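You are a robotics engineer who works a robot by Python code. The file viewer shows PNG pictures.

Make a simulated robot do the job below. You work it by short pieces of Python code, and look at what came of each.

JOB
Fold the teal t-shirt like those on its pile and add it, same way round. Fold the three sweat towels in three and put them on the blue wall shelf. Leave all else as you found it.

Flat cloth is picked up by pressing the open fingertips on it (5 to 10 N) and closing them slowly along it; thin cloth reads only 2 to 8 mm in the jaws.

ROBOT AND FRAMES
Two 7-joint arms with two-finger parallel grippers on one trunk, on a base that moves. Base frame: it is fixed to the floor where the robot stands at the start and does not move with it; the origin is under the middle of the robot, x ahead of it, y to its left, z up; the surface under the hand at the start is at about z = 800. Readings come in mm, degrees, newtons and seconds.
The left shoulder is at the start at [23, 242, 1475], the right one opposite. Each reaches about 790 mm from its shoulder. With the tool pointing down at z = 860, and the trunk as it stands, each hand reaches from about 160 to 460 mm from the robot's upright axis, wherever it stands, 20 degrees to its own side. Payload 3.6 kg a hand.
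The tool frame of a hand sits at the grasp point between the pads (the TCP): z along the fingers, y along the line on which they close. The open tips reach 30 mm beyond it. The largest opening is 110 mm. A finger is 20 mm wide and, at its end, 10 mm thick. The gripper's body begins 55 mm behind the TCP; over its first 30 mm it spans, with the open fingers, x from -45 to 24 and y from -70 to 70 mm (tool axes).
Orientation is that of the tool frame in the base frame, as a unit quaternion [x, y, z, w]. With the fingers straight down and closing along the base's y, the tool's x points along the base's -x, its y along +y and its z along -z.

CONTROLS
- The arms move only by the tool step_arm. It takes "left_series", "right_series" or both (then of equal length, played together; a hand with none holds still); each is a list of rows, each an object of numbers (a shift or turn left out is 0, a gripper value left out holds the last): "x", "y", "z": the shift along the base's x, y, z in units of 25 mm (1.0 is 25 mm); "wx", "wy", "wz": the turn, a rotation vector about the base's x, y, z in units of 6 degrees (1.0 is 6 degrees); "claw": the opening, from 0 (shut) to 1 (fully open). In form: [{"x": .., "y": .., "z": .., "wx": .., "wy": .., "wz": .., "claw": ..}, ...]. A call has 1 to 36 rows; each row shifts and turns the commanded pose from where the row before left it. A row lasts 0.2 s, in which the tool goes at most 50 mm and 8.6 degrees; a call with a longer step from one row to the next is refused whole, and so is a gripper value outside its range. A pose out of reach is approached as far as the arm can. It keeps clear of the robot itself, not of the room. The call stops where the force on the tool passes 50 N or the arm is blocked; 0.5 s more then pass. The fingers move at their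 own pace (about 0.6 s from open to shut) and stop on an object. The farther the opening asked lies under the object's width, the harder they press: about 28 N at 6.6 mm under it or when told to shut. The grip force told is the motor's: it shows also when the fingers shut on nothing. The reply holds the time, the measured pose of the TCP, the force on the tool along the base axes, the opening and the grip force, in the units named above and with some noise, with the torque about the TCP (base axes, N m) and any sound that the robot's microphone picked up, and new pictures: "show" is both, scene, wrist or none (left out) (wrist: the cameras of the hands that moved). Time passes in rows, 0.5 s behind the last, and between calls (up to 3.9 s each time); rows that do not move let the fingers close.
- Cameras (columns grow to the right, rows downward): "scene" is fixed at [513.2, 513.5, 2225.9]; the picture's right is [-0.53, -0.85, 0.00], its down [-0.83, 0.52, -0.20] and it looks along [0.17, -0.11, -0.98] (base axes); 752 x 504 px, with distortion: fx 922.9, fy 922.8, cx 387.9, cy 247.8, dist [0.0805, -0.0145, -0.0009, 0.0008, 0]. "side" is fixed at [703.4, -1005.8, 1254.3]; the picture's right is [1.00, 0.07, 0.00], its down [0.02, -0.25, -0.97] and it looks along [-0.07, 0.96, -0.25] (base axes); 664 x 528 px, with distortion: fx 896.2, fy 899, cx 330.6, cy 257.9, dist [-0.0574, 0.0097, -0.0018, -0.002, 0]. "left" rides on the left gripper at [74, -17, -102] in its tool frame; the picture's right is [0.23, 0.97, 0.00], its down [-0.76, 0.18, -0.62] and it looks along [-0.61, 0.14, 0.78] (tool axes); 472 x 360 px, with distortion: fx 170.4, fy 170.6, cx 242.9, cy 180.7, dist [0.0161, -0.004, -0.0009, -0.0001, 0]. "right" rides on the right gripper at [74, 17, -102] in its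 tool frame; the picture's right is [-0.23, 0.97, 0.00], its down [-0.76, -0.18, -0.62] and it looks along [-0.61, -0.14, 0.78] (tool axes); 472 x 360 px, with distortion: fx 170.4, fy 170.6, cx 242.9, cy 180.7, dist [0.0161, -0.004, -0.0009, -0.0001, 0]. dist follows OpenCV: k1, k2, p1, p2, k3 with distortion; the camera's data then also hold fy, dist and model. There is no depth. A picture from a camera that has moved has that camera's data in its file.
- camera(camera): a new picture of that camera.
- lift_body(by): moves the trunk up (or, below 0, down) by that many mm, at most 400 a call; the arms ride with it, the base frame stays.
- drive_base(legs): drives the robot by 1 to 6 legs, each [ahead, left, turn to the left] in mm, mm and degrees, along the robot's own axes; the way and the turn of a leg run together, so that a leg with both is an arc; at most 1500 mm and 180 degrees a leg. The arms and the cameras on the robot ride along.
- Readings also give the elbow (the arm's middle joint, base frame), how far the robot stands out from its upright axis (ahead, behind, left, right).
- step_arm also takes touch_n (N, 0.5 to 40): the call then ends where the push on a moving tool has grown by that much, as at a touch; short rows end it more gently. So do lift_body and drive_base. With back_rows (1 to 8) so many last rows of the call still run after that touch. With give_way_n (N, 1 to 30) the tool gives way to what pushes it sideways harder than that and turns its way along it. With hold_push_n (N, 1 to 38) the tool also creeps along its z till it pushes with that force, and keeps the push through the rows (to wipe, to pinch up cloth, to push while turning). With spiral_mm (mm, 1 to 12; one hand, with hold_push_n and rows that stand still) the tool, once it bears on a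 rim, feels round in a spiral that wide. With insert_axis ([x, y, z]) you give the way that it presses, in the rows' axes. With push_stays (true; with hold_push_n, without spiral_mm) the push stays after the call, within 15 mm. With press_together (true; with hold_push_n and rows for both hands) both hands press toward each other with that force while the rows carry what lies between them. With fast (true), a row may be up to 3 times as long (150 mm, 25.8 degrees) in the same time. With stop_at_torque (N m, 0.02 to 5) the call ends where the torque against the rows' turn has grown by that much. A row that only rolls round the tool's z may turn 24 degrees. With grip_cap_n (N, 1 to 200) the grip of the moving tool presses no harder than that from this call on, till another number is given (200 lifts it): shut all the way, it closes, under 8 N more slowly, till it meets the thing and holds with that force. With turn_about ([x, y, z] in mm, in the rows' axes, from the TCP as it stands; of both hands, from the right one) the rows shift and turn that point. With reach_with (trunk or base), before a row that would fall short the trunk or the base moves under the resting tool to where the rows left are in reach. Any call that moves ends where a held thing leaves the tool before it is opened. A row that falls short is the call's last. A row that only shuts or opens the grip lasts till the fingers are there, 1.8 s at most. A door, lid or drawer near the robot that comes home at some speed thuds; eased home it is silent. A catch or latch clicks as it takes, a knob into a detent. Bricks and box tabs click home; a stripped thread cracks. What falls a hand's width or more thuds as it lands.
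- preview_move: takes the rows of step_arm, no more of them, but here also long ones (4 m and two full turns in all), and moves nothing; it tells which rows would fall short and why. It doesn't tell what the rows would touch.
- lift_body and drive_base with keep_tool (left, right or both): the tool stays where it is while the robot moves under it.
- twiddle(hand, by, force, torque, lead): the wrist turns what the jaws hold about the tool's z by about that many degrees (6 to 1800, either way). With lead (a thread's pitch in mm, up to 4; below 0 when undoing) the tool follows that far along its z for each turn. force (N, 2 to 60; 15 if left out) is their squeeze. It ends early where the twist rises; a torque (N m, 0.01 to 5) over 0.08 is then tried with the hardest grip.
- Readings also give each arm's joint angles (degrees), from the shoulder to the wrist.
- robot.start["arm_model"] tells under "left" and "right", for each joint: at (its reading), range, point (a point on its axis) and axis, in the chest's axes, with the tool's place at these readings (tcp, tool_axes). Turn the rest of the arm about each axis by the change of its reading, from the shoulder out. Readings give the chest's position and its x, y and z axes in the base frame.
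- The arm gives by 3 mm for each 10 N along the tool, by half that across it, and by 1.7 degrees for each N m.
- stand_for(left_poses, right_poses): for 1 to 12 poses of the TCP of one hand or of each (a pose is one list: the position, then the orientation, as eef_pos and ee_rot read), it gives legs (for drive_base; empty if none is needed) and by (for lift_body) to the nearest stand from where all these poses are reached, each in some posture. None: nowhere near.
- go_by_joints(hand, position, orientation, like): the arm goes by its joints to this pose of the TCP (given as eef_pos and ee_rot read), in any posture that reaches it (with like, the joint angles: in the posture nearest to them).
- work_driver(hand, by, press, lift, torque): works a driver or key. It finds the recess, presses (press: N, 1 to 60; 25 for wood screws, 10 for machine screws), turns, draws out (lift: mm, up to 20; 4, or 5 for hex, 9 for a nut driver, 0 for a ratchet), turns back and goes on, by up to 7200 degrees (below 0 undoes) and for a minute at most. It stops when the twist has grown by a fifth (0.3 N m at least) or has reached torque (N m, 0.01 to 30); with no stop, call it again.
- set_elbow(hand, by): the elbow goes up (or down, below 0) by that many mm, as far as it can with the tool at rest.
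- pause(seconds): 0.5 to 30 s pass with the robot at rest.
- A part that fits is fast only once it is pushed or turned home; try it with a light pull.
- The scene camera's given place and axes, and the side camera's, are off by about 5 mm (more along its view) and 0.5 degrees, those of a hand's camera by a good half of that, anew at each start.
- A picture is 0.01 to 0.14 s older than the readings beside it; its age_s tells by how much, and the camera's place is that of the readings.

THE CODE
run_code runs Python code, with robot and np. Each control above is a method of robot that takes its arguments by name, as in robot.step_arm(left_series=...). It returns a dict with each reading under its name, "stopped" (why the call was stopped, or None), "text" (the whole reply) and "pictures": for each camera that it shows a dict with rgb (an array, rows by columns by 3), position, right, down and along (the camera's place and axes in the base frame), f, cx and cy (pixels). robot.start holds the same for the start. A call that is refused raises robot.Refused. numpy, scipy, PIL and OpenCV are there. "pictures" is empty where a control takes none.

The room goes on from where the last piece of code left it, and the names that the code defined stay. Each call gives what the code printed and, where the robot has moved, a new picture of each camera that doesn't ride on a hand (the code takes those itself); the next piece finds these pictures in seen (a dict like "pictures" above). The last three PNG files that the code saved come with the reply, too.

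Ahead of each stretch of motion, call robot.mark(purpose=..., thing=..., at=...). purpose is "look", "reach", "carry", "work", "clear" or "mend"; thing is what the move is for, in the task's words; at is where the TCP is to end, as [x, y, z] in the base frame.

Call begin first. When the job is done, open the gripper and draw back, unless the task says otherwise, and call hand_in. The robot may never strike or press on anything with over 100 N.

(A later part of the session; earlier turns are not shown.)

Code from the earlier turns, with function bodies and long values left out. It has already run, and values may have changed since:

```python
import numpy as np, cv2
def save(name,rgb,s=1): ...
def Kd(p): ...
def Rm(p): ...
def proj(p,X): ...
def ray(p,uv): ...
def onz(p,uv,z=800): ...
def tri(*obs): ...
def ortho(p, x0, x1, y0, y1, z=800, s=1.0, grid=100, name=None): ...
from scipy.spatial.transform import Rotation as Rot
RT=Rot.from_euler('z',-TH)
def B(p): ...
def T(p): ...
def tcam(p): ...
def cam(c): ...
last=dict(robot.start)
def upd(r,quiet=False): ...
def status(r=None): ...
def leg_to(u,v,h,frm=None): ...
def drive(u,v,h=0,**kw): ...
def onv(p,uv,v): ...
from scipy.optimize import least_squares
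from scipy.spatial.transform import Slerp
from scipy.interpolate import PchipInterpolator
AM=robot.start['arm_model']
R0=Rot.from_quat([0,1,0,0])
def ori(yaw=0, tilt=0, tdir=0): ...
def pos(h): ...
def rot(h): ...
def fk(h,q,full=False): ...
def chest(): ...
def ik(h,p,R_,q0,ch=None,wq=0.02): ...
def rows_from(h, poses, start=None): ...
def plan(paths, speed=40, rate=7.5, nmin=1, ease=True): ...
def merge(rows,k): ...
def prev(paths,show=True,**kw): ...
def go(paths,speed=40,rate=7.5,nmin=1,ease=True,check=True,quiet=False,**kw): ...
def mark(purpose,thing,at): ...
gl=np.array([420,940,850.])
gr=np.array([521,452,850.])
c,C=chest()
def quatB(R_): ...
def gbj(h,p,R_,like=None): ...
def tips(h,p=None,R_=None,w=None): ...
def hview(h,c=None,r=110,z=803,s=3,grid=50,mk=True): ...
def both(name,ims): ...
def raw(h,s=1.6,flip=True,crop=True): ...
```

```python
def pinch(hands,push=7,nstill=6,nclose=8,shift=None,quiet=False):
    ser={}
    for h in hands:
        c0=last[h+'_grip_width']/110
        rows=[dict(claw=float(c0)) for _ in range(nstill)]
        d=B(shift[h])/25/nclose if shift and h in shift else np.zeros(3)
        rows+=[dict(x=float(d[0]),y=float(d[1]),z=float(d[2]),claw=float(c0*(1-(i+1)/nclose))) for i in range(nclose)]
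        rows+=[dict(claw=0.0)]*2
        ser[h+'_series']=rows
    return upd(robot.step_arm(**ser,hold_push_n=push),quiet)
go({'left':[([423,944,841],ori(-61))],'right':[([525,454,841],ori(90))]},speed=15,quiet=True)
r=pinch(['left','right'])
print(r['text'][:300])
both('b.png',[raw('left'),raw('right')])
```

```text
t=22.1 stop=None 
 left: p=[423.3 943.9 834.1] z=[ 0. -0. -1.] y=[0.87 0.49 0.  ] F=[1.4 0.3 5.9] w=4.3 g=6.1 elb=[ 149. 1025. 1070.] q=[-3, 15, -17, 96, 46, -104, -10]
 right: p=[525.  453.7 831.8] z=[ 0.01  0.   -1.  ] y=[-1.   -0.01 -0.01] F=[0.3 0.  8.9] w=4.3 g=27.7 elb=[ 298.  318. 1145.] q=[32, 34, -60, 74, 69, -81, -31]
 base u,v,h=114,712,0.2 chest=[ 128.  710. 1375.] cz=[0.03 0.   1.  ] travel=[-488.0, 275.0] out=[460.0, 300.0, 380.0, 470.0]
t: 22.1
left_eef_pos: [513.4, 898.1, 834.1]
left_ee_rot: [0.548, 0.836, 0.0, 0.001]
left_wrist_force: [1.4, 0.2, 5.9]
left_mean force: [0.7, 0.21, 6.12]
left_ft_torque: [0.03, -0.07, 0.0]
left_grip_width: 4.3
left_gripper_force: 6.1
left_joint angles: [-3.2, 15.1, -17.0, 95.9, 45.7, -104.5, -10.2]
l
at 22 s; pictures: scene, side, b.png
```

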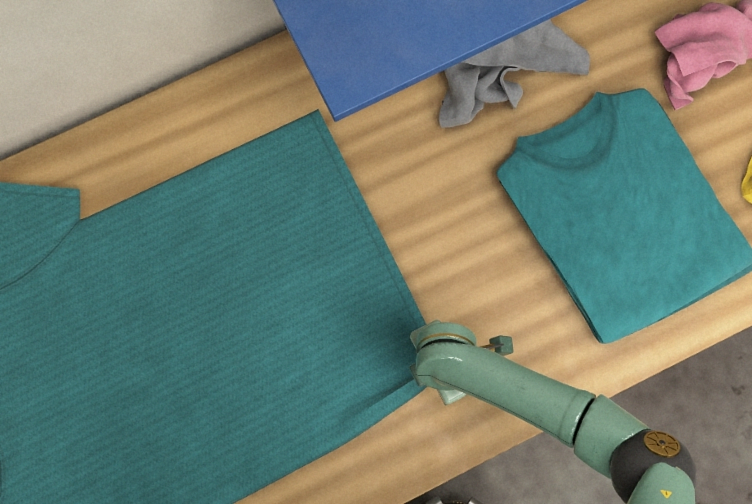

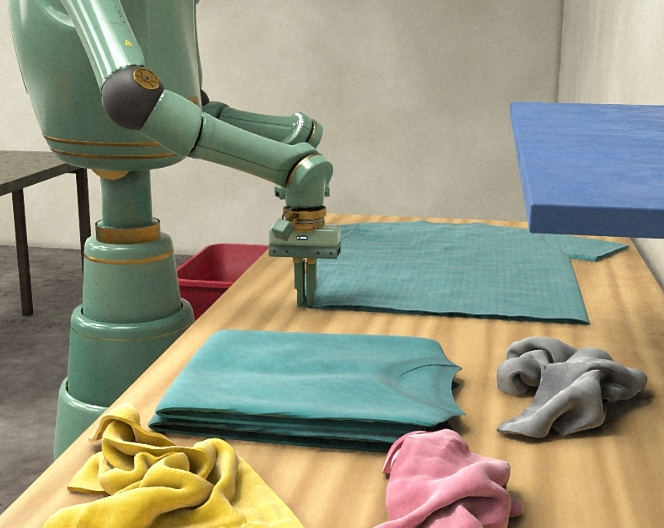

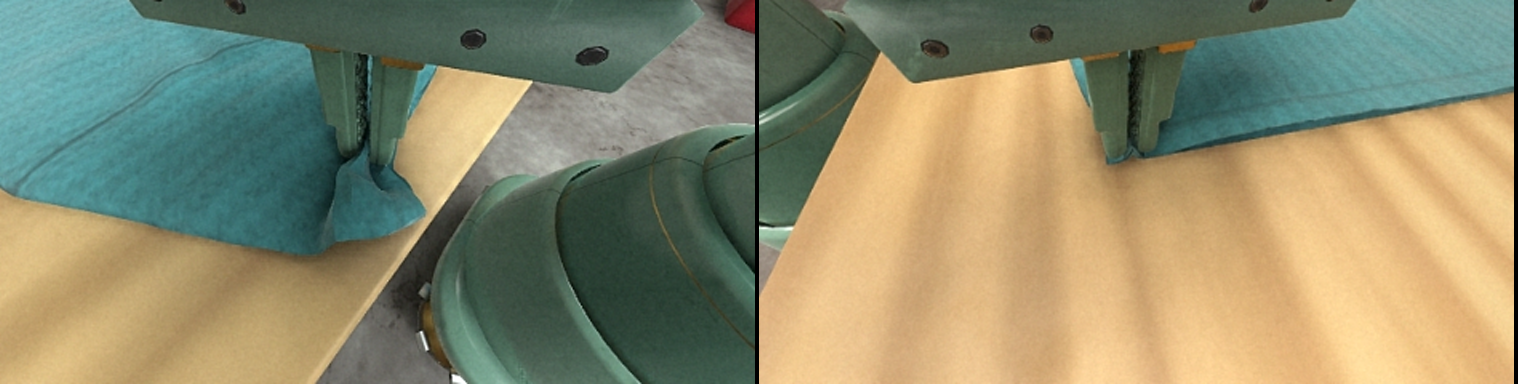

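```python
def sview(name='s.png',x0=330,x1=1130,y0=300,y1=1200,s=1.0,z=805,grid=50):
    return ortho(cam('scene'),x0,x1,y0,y1,z=z,s=s,grid=grid,name=name)
sview()
pl,pr=pos('left'),pos('right')
for d in (120,160,203):
    prev({'left':[(pl+[-10,0,12],),(pl+[-d,0,18],)],'right':[(pr+[-10,0,14],),(pr+[-d,0,20],)]},speed=20)
print(robot.camera(camera='left').get('left_gripper_force'))
```

```text
preview N=8 k=1: every row is in reach
preview N=10 k=1: every row is in reach
preview N=12 k=1: every row is in reach
None
at 22 s; pictures: scene, side, s.png
```

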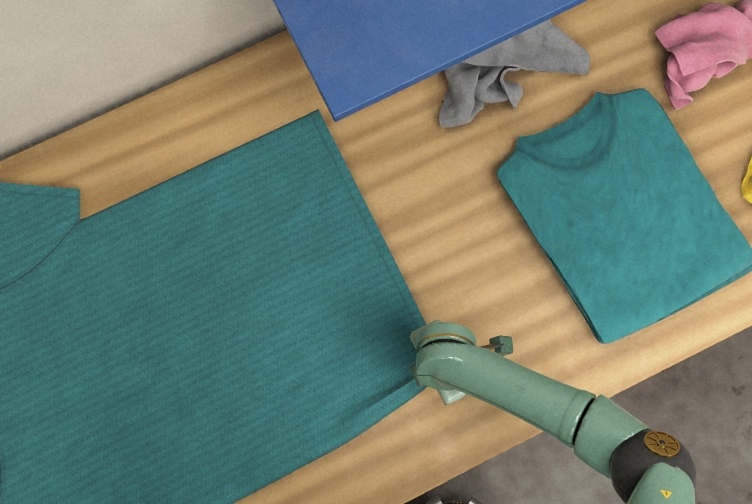

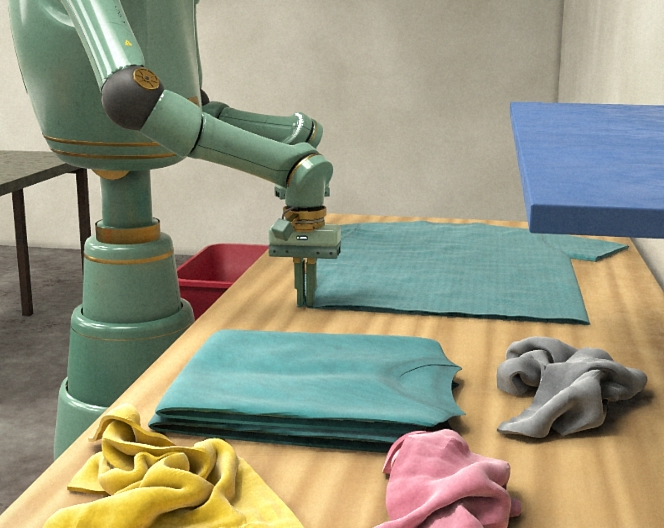

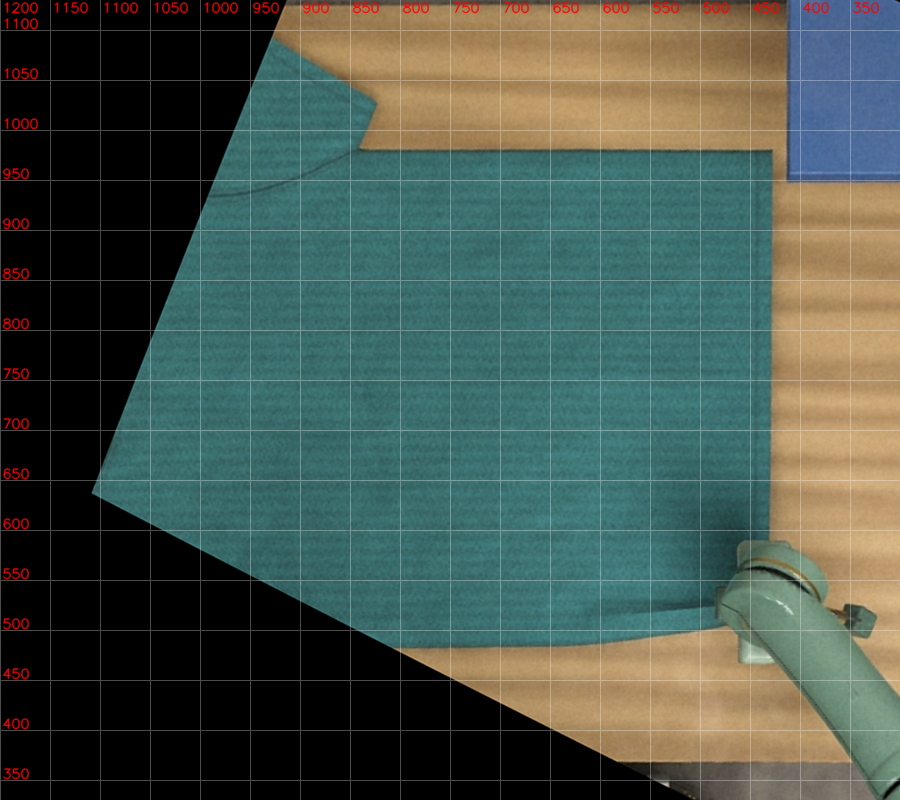

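```python
mark('work','teal t-shirt',pl+[-200,0,18])
go({'left':[(pl+[-10,0,12],),(pl+[-200,2,18],)],'right':[(pr+[-10,0,14],),(pr+[-200,-2,20],)]},speed=16)
sview(x0=250,x1=1000)
both('b.png',[raw('left'),raw('right')])
```

```text
t=25.4 stop=None 
 left: p=[223.3 945.7 849.1] z=[-0. -0. -1.] y=[ 0.87  0.49 -0.  ] F=[ 0.7 -0.4 -0.1] w=4.1 g=6.5 elb=[ -18. 1074. 1138.] q=[-39, 25, -18, 122, 33, -90, -6]
 right: p=[324.2 450.8 848.8] z=[ 0.  0. -1.] y=[-1. -0. -0.] F=[0.1 0.1 0. ] w=4.3 g=27.8 elb=[ 188.  232. 1173.] q=[9, 54, -65, 113, 52, -80, -6]
 base u,v,h=114,712,0.2 chest=[ 129.  710. 1375.] cz=[ 0.03 -0.    1.  ] travel=[-488.0, 275.0] out=[260.0, 300.0, 430.0, 550.0]
at 26 s; pictures: scene, side, s.png, b.png
```

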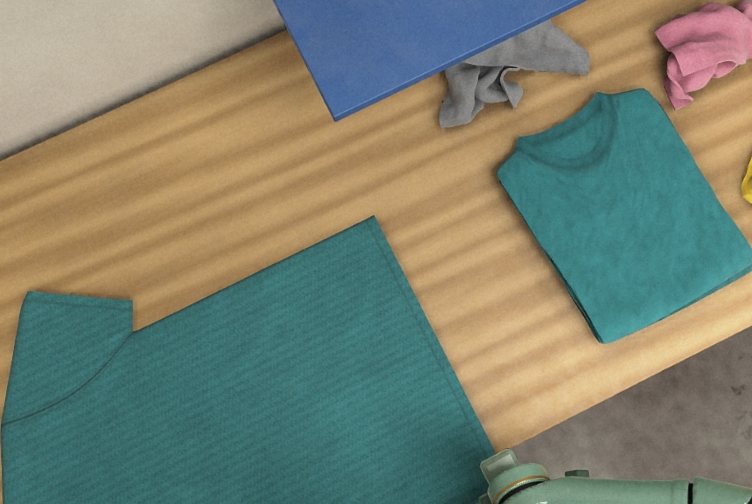

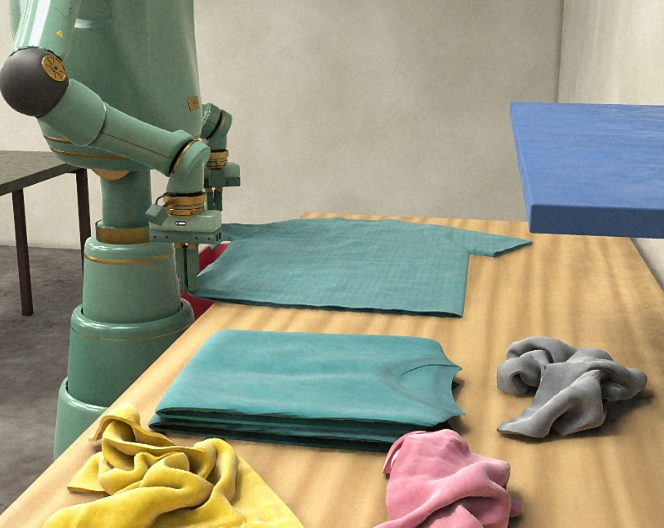

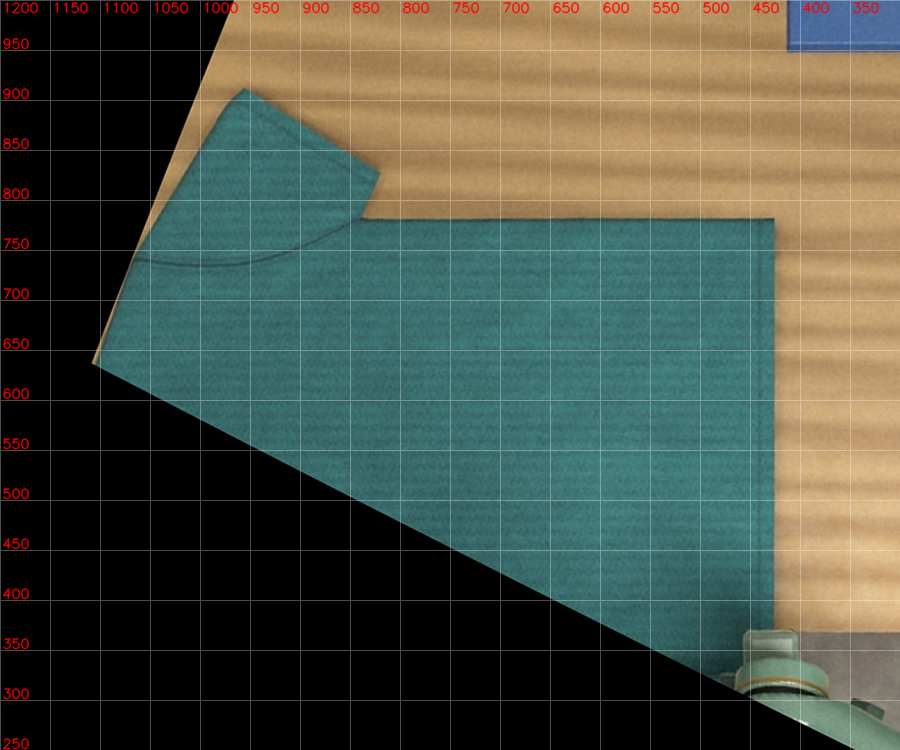

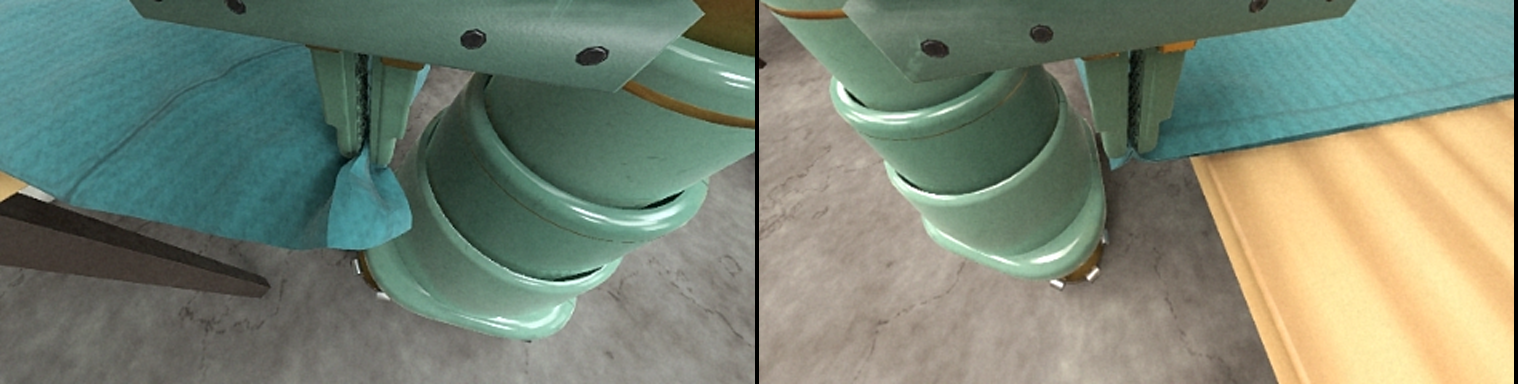

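```python
def at(tip,R_,w=None): return (np.array(tip,float)-30*R_.as_matrix()[:,2],R_,w)
def tip(h): return pos(h)+30*rot(h).as_matrix()[:,2]
def arc(t0,t1,hgt,n=6):
    t0=np.array(t0,float);t1=np.array(t1,float); out=[]
    for k in range(1,n+1):
        a=np.pi*k/n; s=(1-np.cos(a))/2
        p=t0+(t1-t0)*s; p[2]+=hgt*np.sin(a); out.append(p)
    return out
al=arc(tip('left'),[551,946,822],132); ar=arc(tip('right'),[448,448,818],44)
pa={'left':[at(p,ori(-61,12*max(0,(k-2)/3),180)) for k,p in enumerate(al)],'right':[at(p,ori(90,30*max(0,(k-1)/4),180)) for k,p in enumerate(ar)]}
mark('work','teal t-shirt',pa['left'][-1][0])
go(pa,speed=24)
sview(x0=300,x1=950)
both('b.png',[raw('left'),raw('right')])
```

```text
t=30.5 stop=None 
 left: p=[556.9 946.2 851.5] z=[-0.21  0.   -0.98] y=[ 0.85  0.49 -0.18] F=[ 0.2 -0.4 -0.1] w=4.1 g=5.7 elb=[ 323.  999. 1119.] q=[32, 11, -25, 54, 60, -111, -12]
 right: p=[463.7 448.3 843.8] z=[-0.5  -0.01 -0.87] y=[-0.87  0.    0.5 ] F=[0.2 0.5 0.8] w=4.1 g=27.6 elb=[ 328.  344. 1149.] q=[38, 28, -63, 60, 101, -111, -27]
 base u,v,h=114,712,0.2 chest=[ 129.  710. 1374.] cz=[ 0.03 -0.    1.  ] travel=[-488.0, 275.0] out=[540.0, 300.0, 360.0, 440.0]
at 31 s; pictures: scene, side, s.png, b.png
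```

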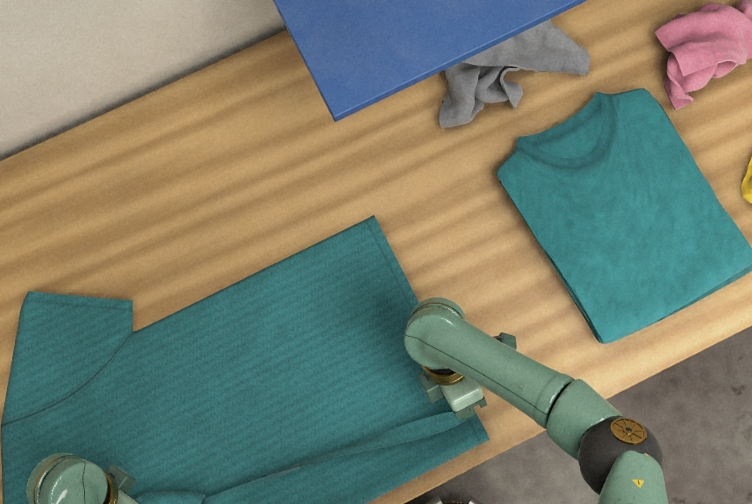

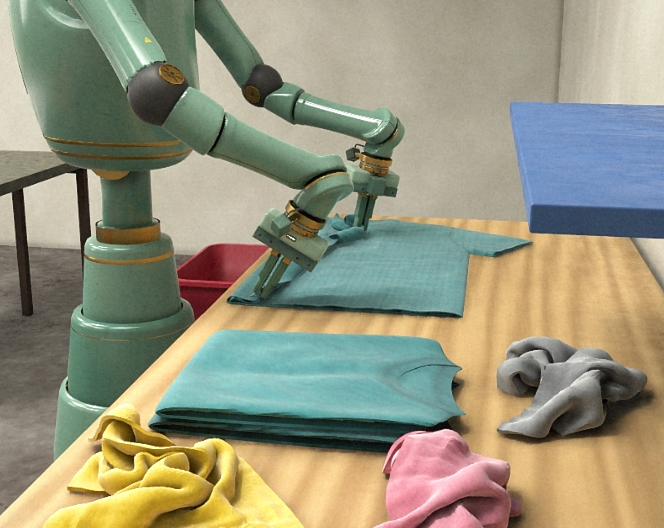

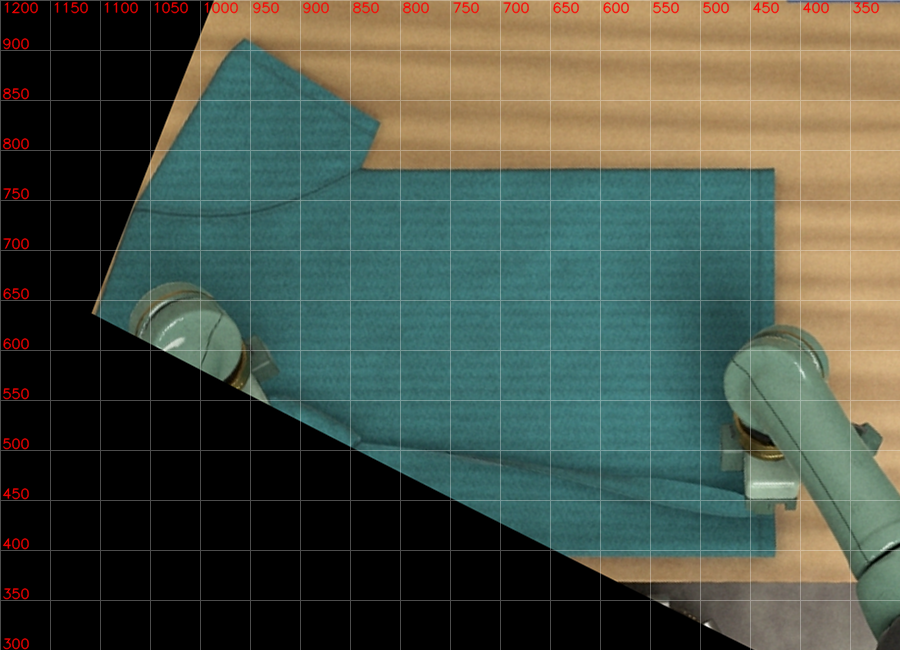

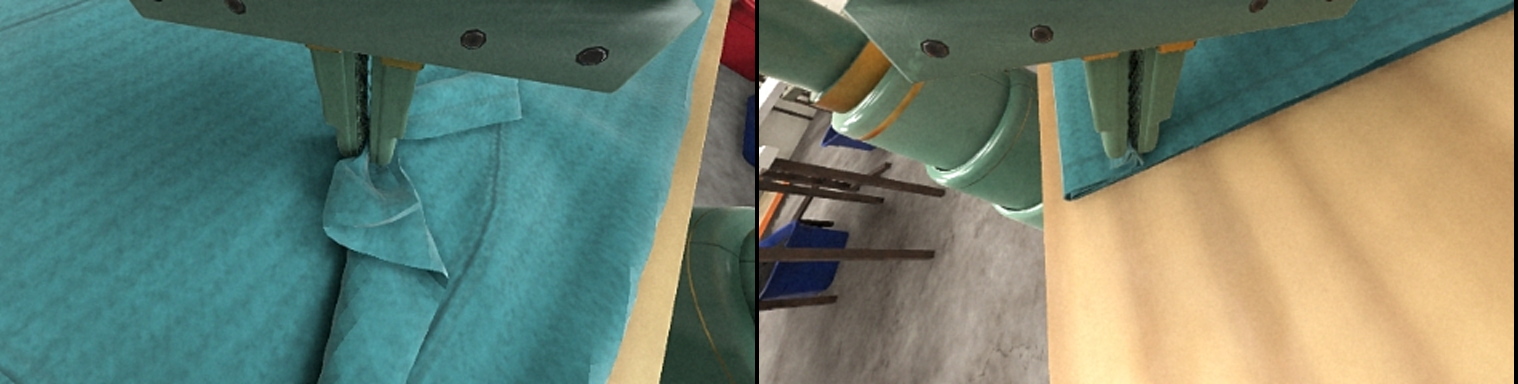

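```python
both('a.png',[hview('left',c=[500,980],r=190,s=2,z=810),hview('right',c=[470,500],r=110,s=3.45,z=810)])
save('b.png',raw('left',3))
D=cam('side'); save('c.png',D['rgb'][190:320,200:420],6)
```

```text
at 31 s; pictures: a.png, b.png, c.png
```

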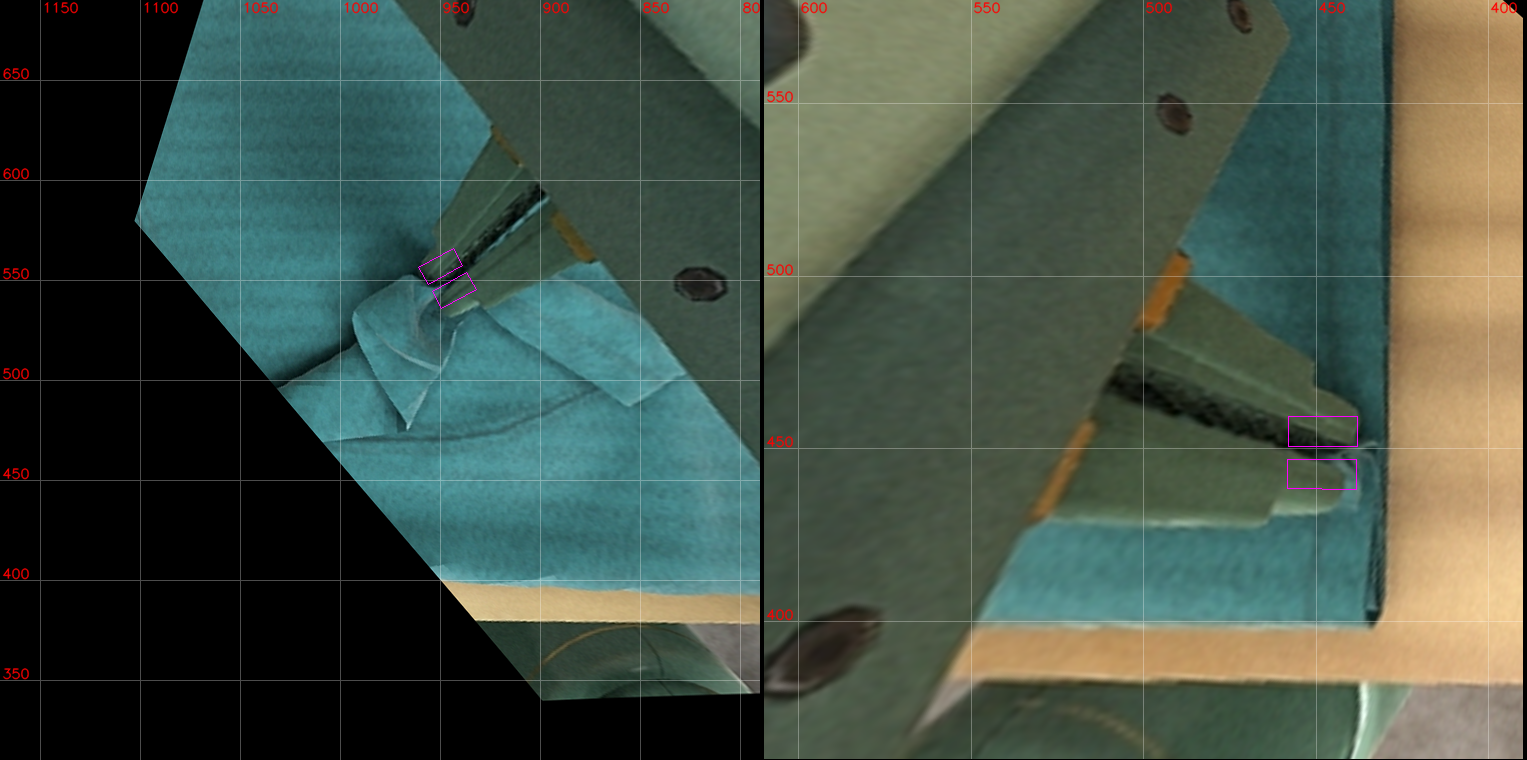

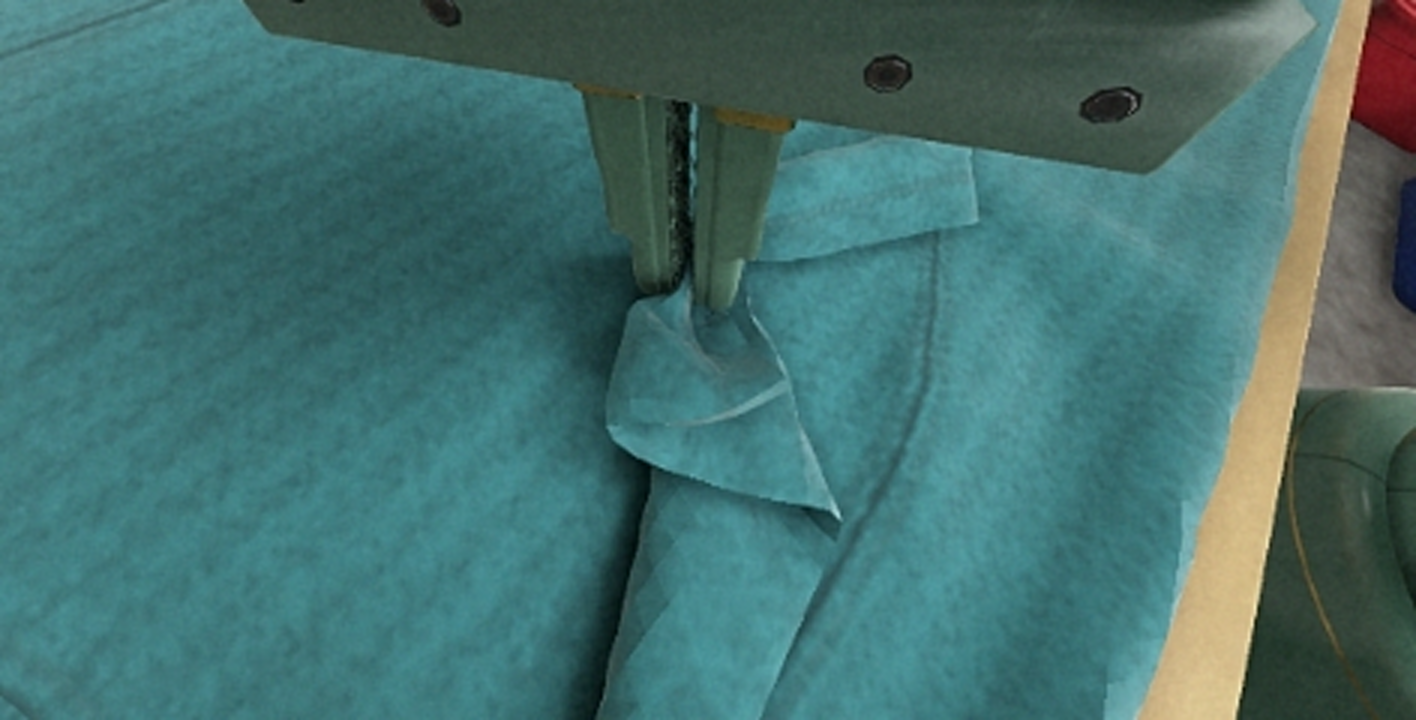

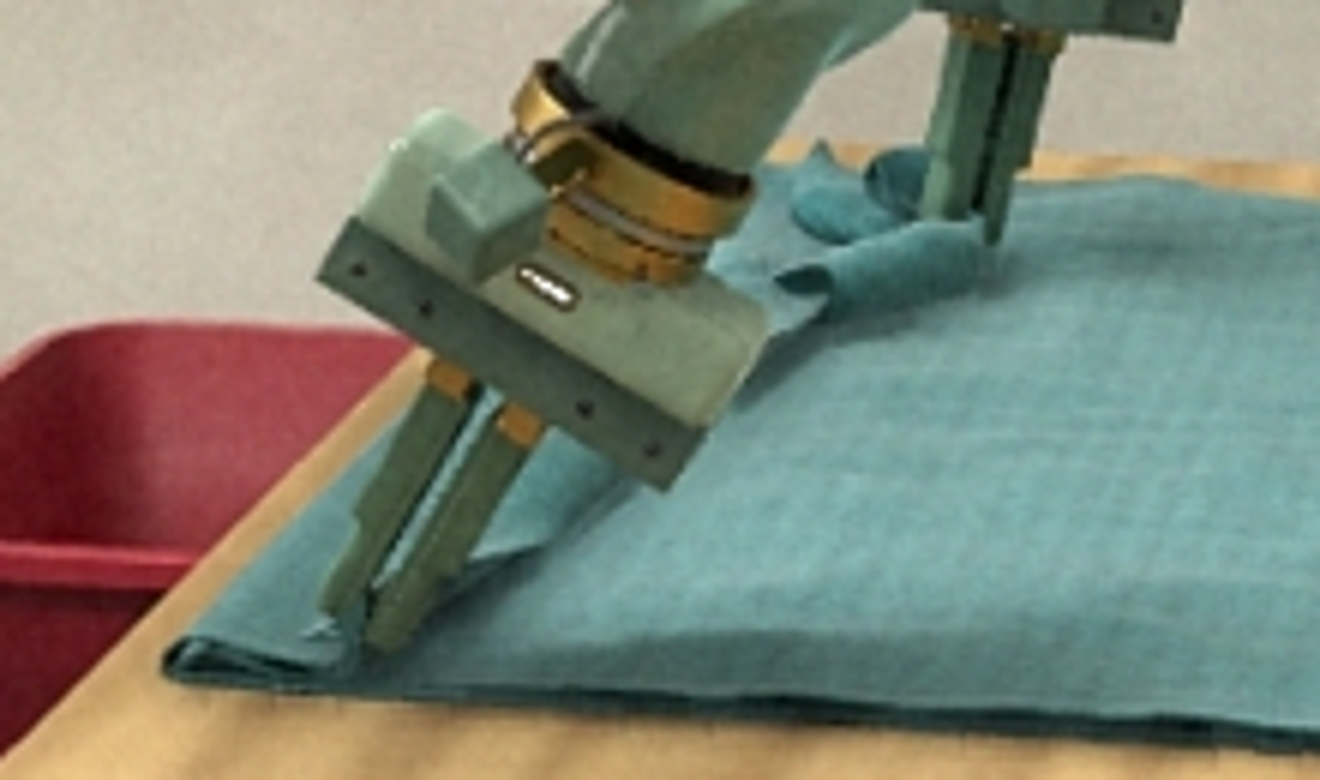

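```python
mark('clear','teal t-shirt',[557,946,856])
go({'left':[at([551,946,825],ori(-61,4,180),50)],'right':[at([448,448,824],ori(90,14,180),50)]},nmin=3)
sview(x0=300,x1=950)
both('b.png',[raw('left'),raw('right')])
D=cam('side'); save('c.png',D['rgb'][190:320,200:420],5)
```

```text
t=32.6 stop=None 
 left: p=[553.1 946.6 854. ] z=[-0.07 -0.01 -1.  ] y=[ 0.87  0.48 -0.06] F=[-0.3 -0.1  0.2] w=50.2 g=0.0 elb=[ 291. 1018. 1103.] q=[25, 14, -26, 67, 57, -106, -11]
 right: p=[455.4 448.  852.7] z=[-0.24  0.   -0.97] y=[-0.97 -0.    0.24] F=[0.  0.  0.2] w=50.2 g=0.1 elb=[ 286.  292. 1154.] q=[30, 39, -62, 83, 85, -97, -22]
 base u,v,h=114,712,0.2 chest=[ 129.  710. 1374.] cz=[ 0.03 -0.    1.  ] travel=[-488.0, 275.0] out=[510.0, 300.0, 380.0, 490.0]
at 33 s; pictures: scene, side, s.png, b.png, c.png
```

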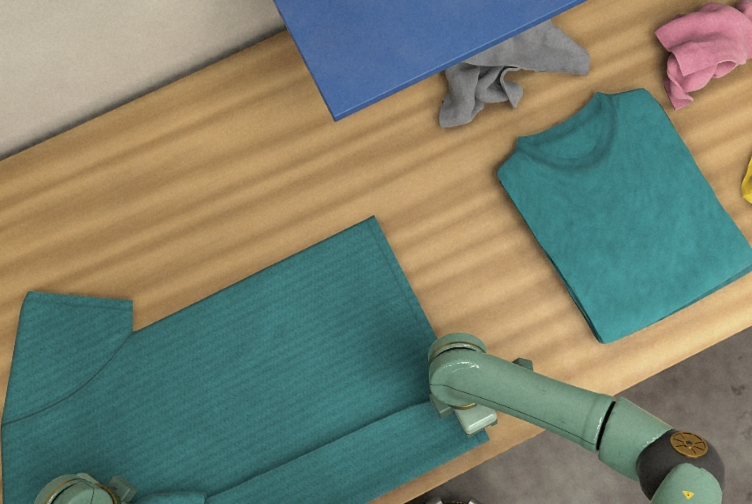

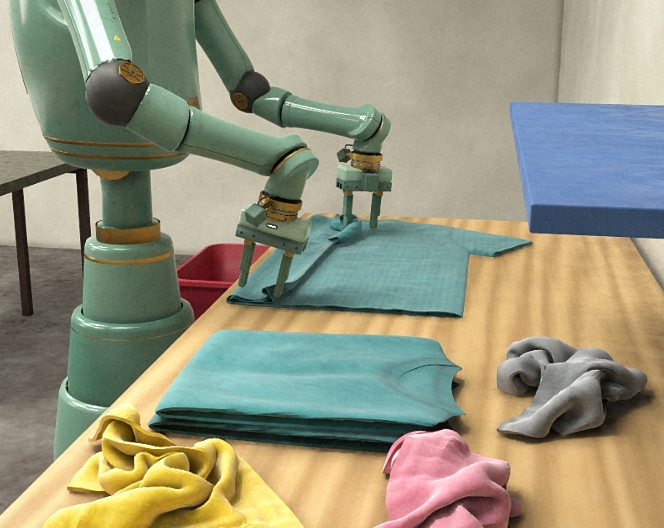

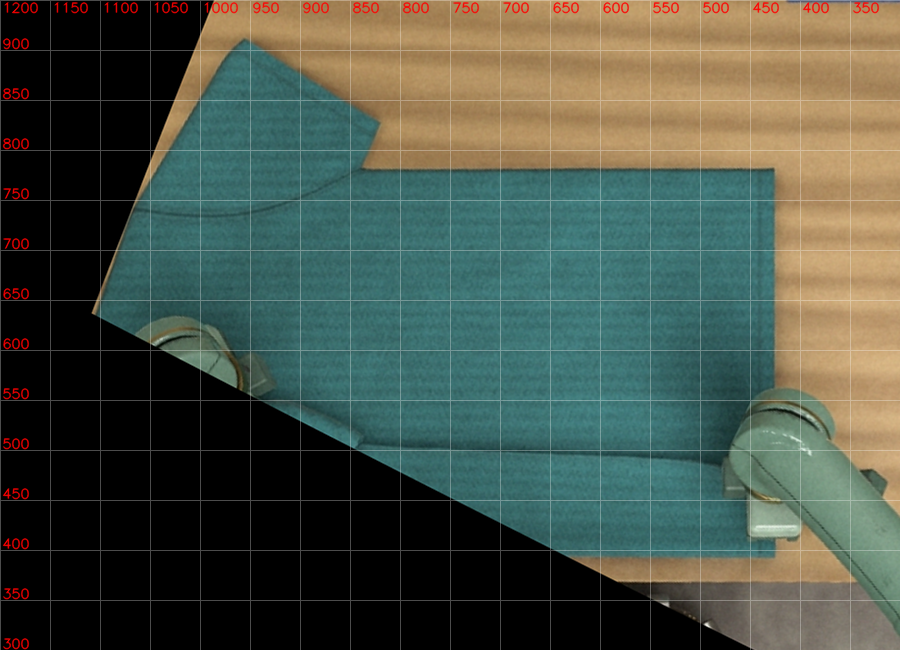

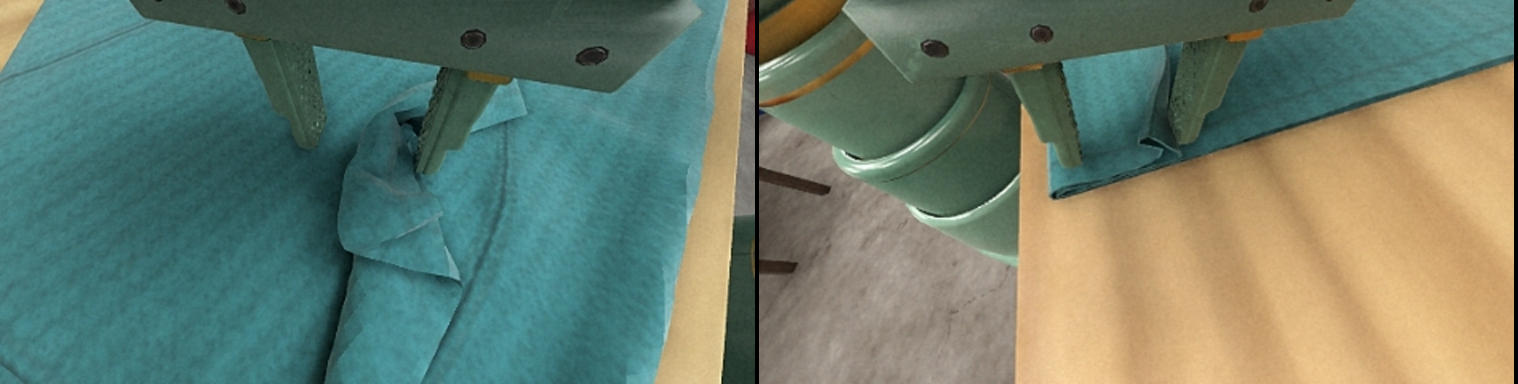

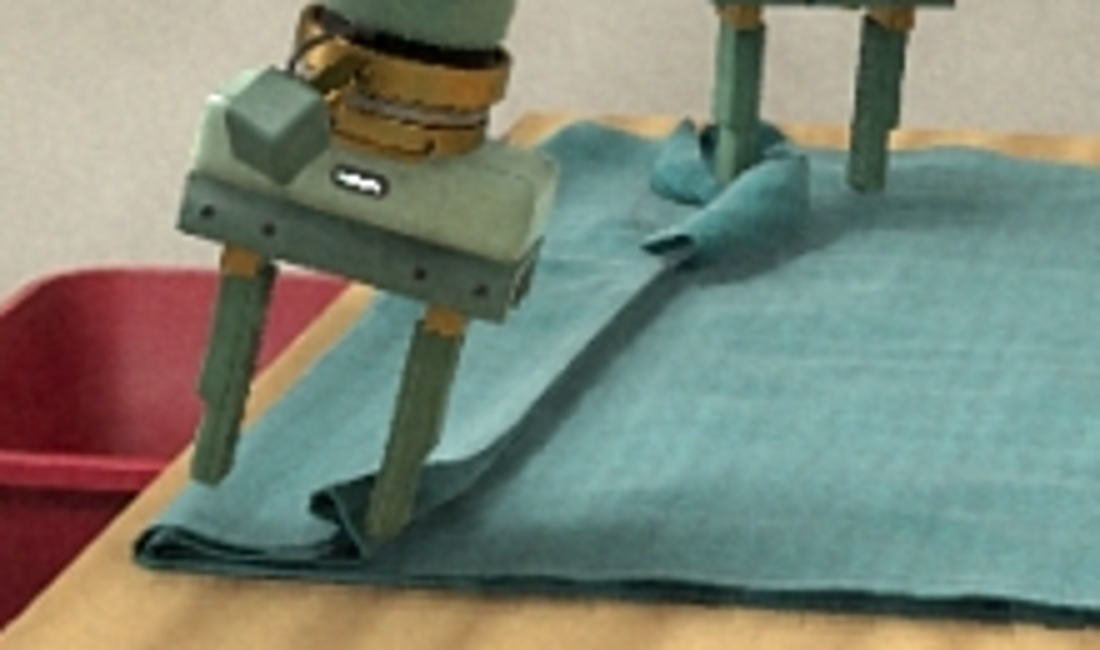

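```python
mark('work','teal t-shirt',[650,950,848])
go({'left':[at([566,952,817],ori(-68),50)],'right':[at([462,448,821],ori(90),50)]},nmin=2,quiet=True)
upd(robot.drive_base(legs=[[85,0,0]]))
sview(x0=300,x1=950)
both('b.png',[raw('left'),raw('right')])
D=cam('side'); save('c.png',D['rgb'][190:320,200:480],4)
```

```text
t=39.6 stop=None 
 left: p=[653.9 951.1 847.2] z=[-0.  0. -1.] y=[0.93 0.37 0.  ] F=[-0.1 -0.1  0.1] w=50.2 g=0.2 elb=[ 381. 1024. 1106.] q=[26, 16, -28, 66, 54, -98, -21]
 right: p=[548.8 447.9 851.1] z=[-0. -0. -1.] y=[-1.  0.  0.] F=[0.1 0.1 0. ] w=50.2 g=0.0 elb=[ 346.  274. 1154.] q=[25, 43, -61, 93, 68, -85, -20]
 base u,v,h=204,714,-0.1 chest=[ 216.  710. 1374.] cz=[0.03 0.   1.  ] travel=[-488.0, 275.0] out=[510.0, 320.0, 380.0, 510.0]
at 40 s; pictures: scene, side, s.png, b.png, c.png
```

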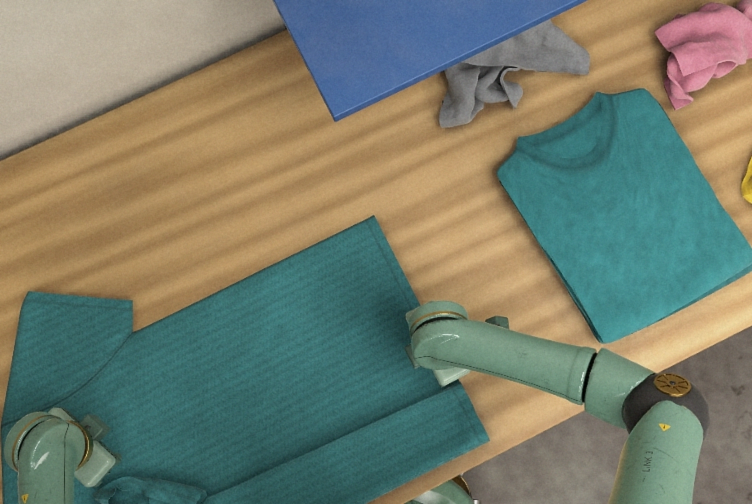

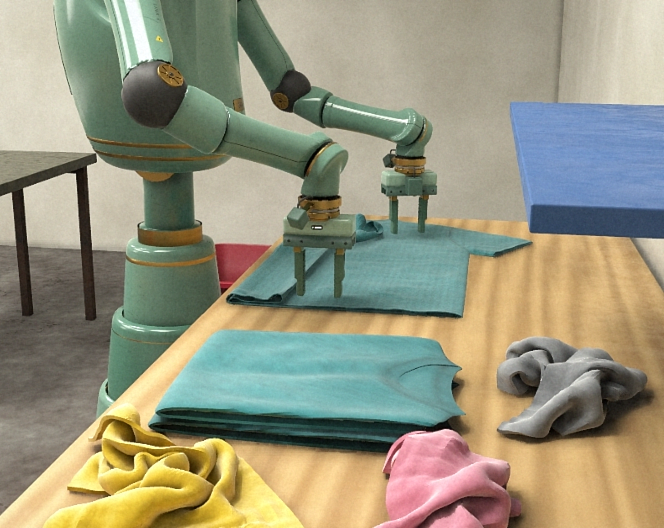

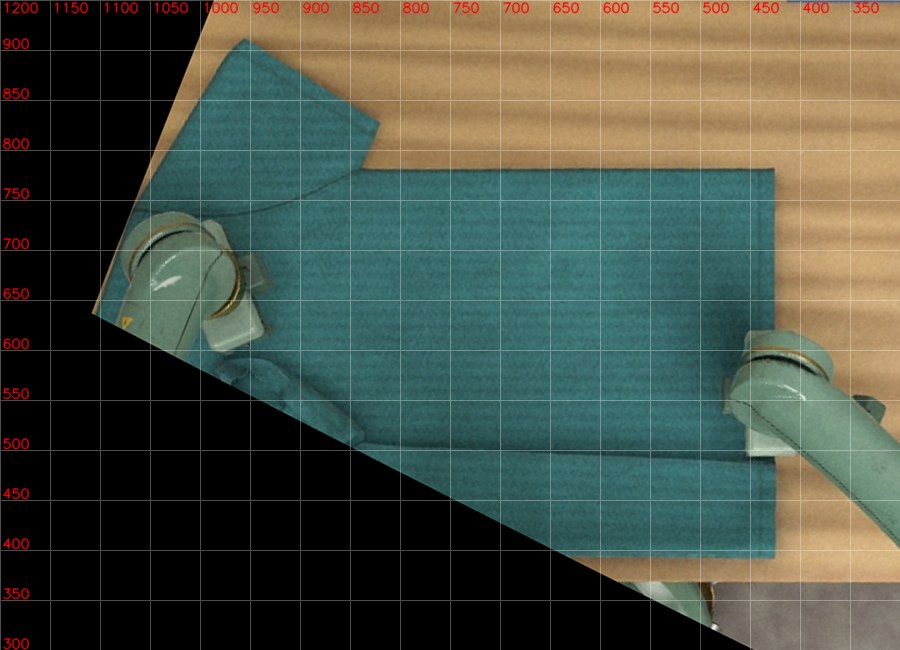

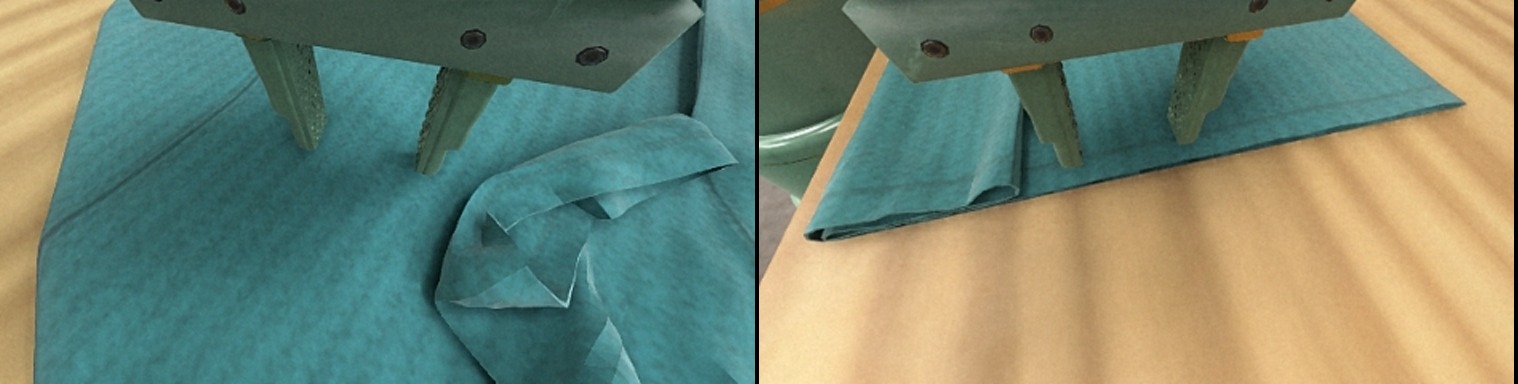

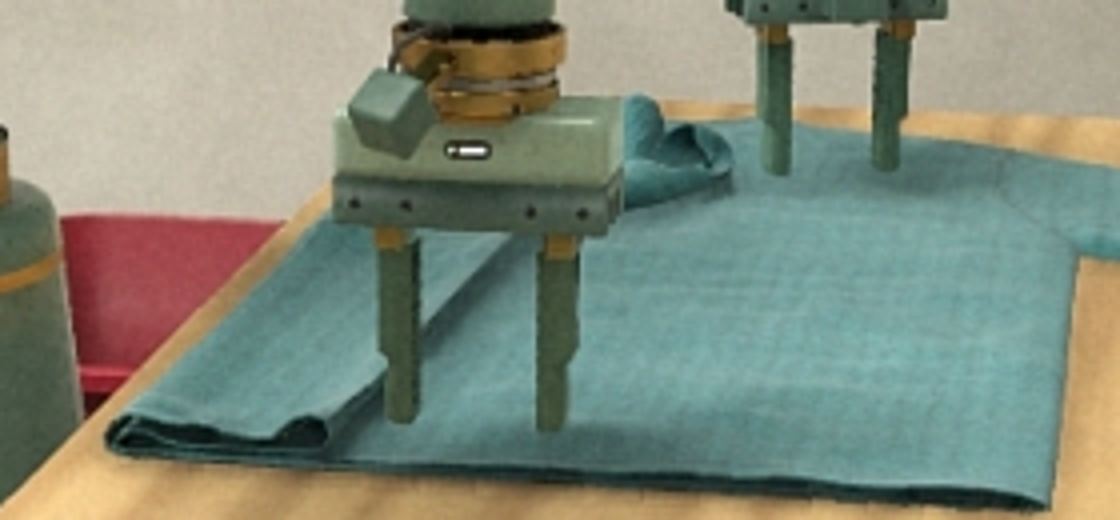

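```python
L1=cam('left')
both('a.png',[hview('left',c=[560,950],r=150,s=3,z=815)])
save('b.png',L1['rgb'][:180,0:260][::-1,::-1],5)
D=cam('side'); save('c.png',D['rgb'][200:270,300:420],10)
```

```text
at 40 s; pictures: a.png, b.png, c.png
```

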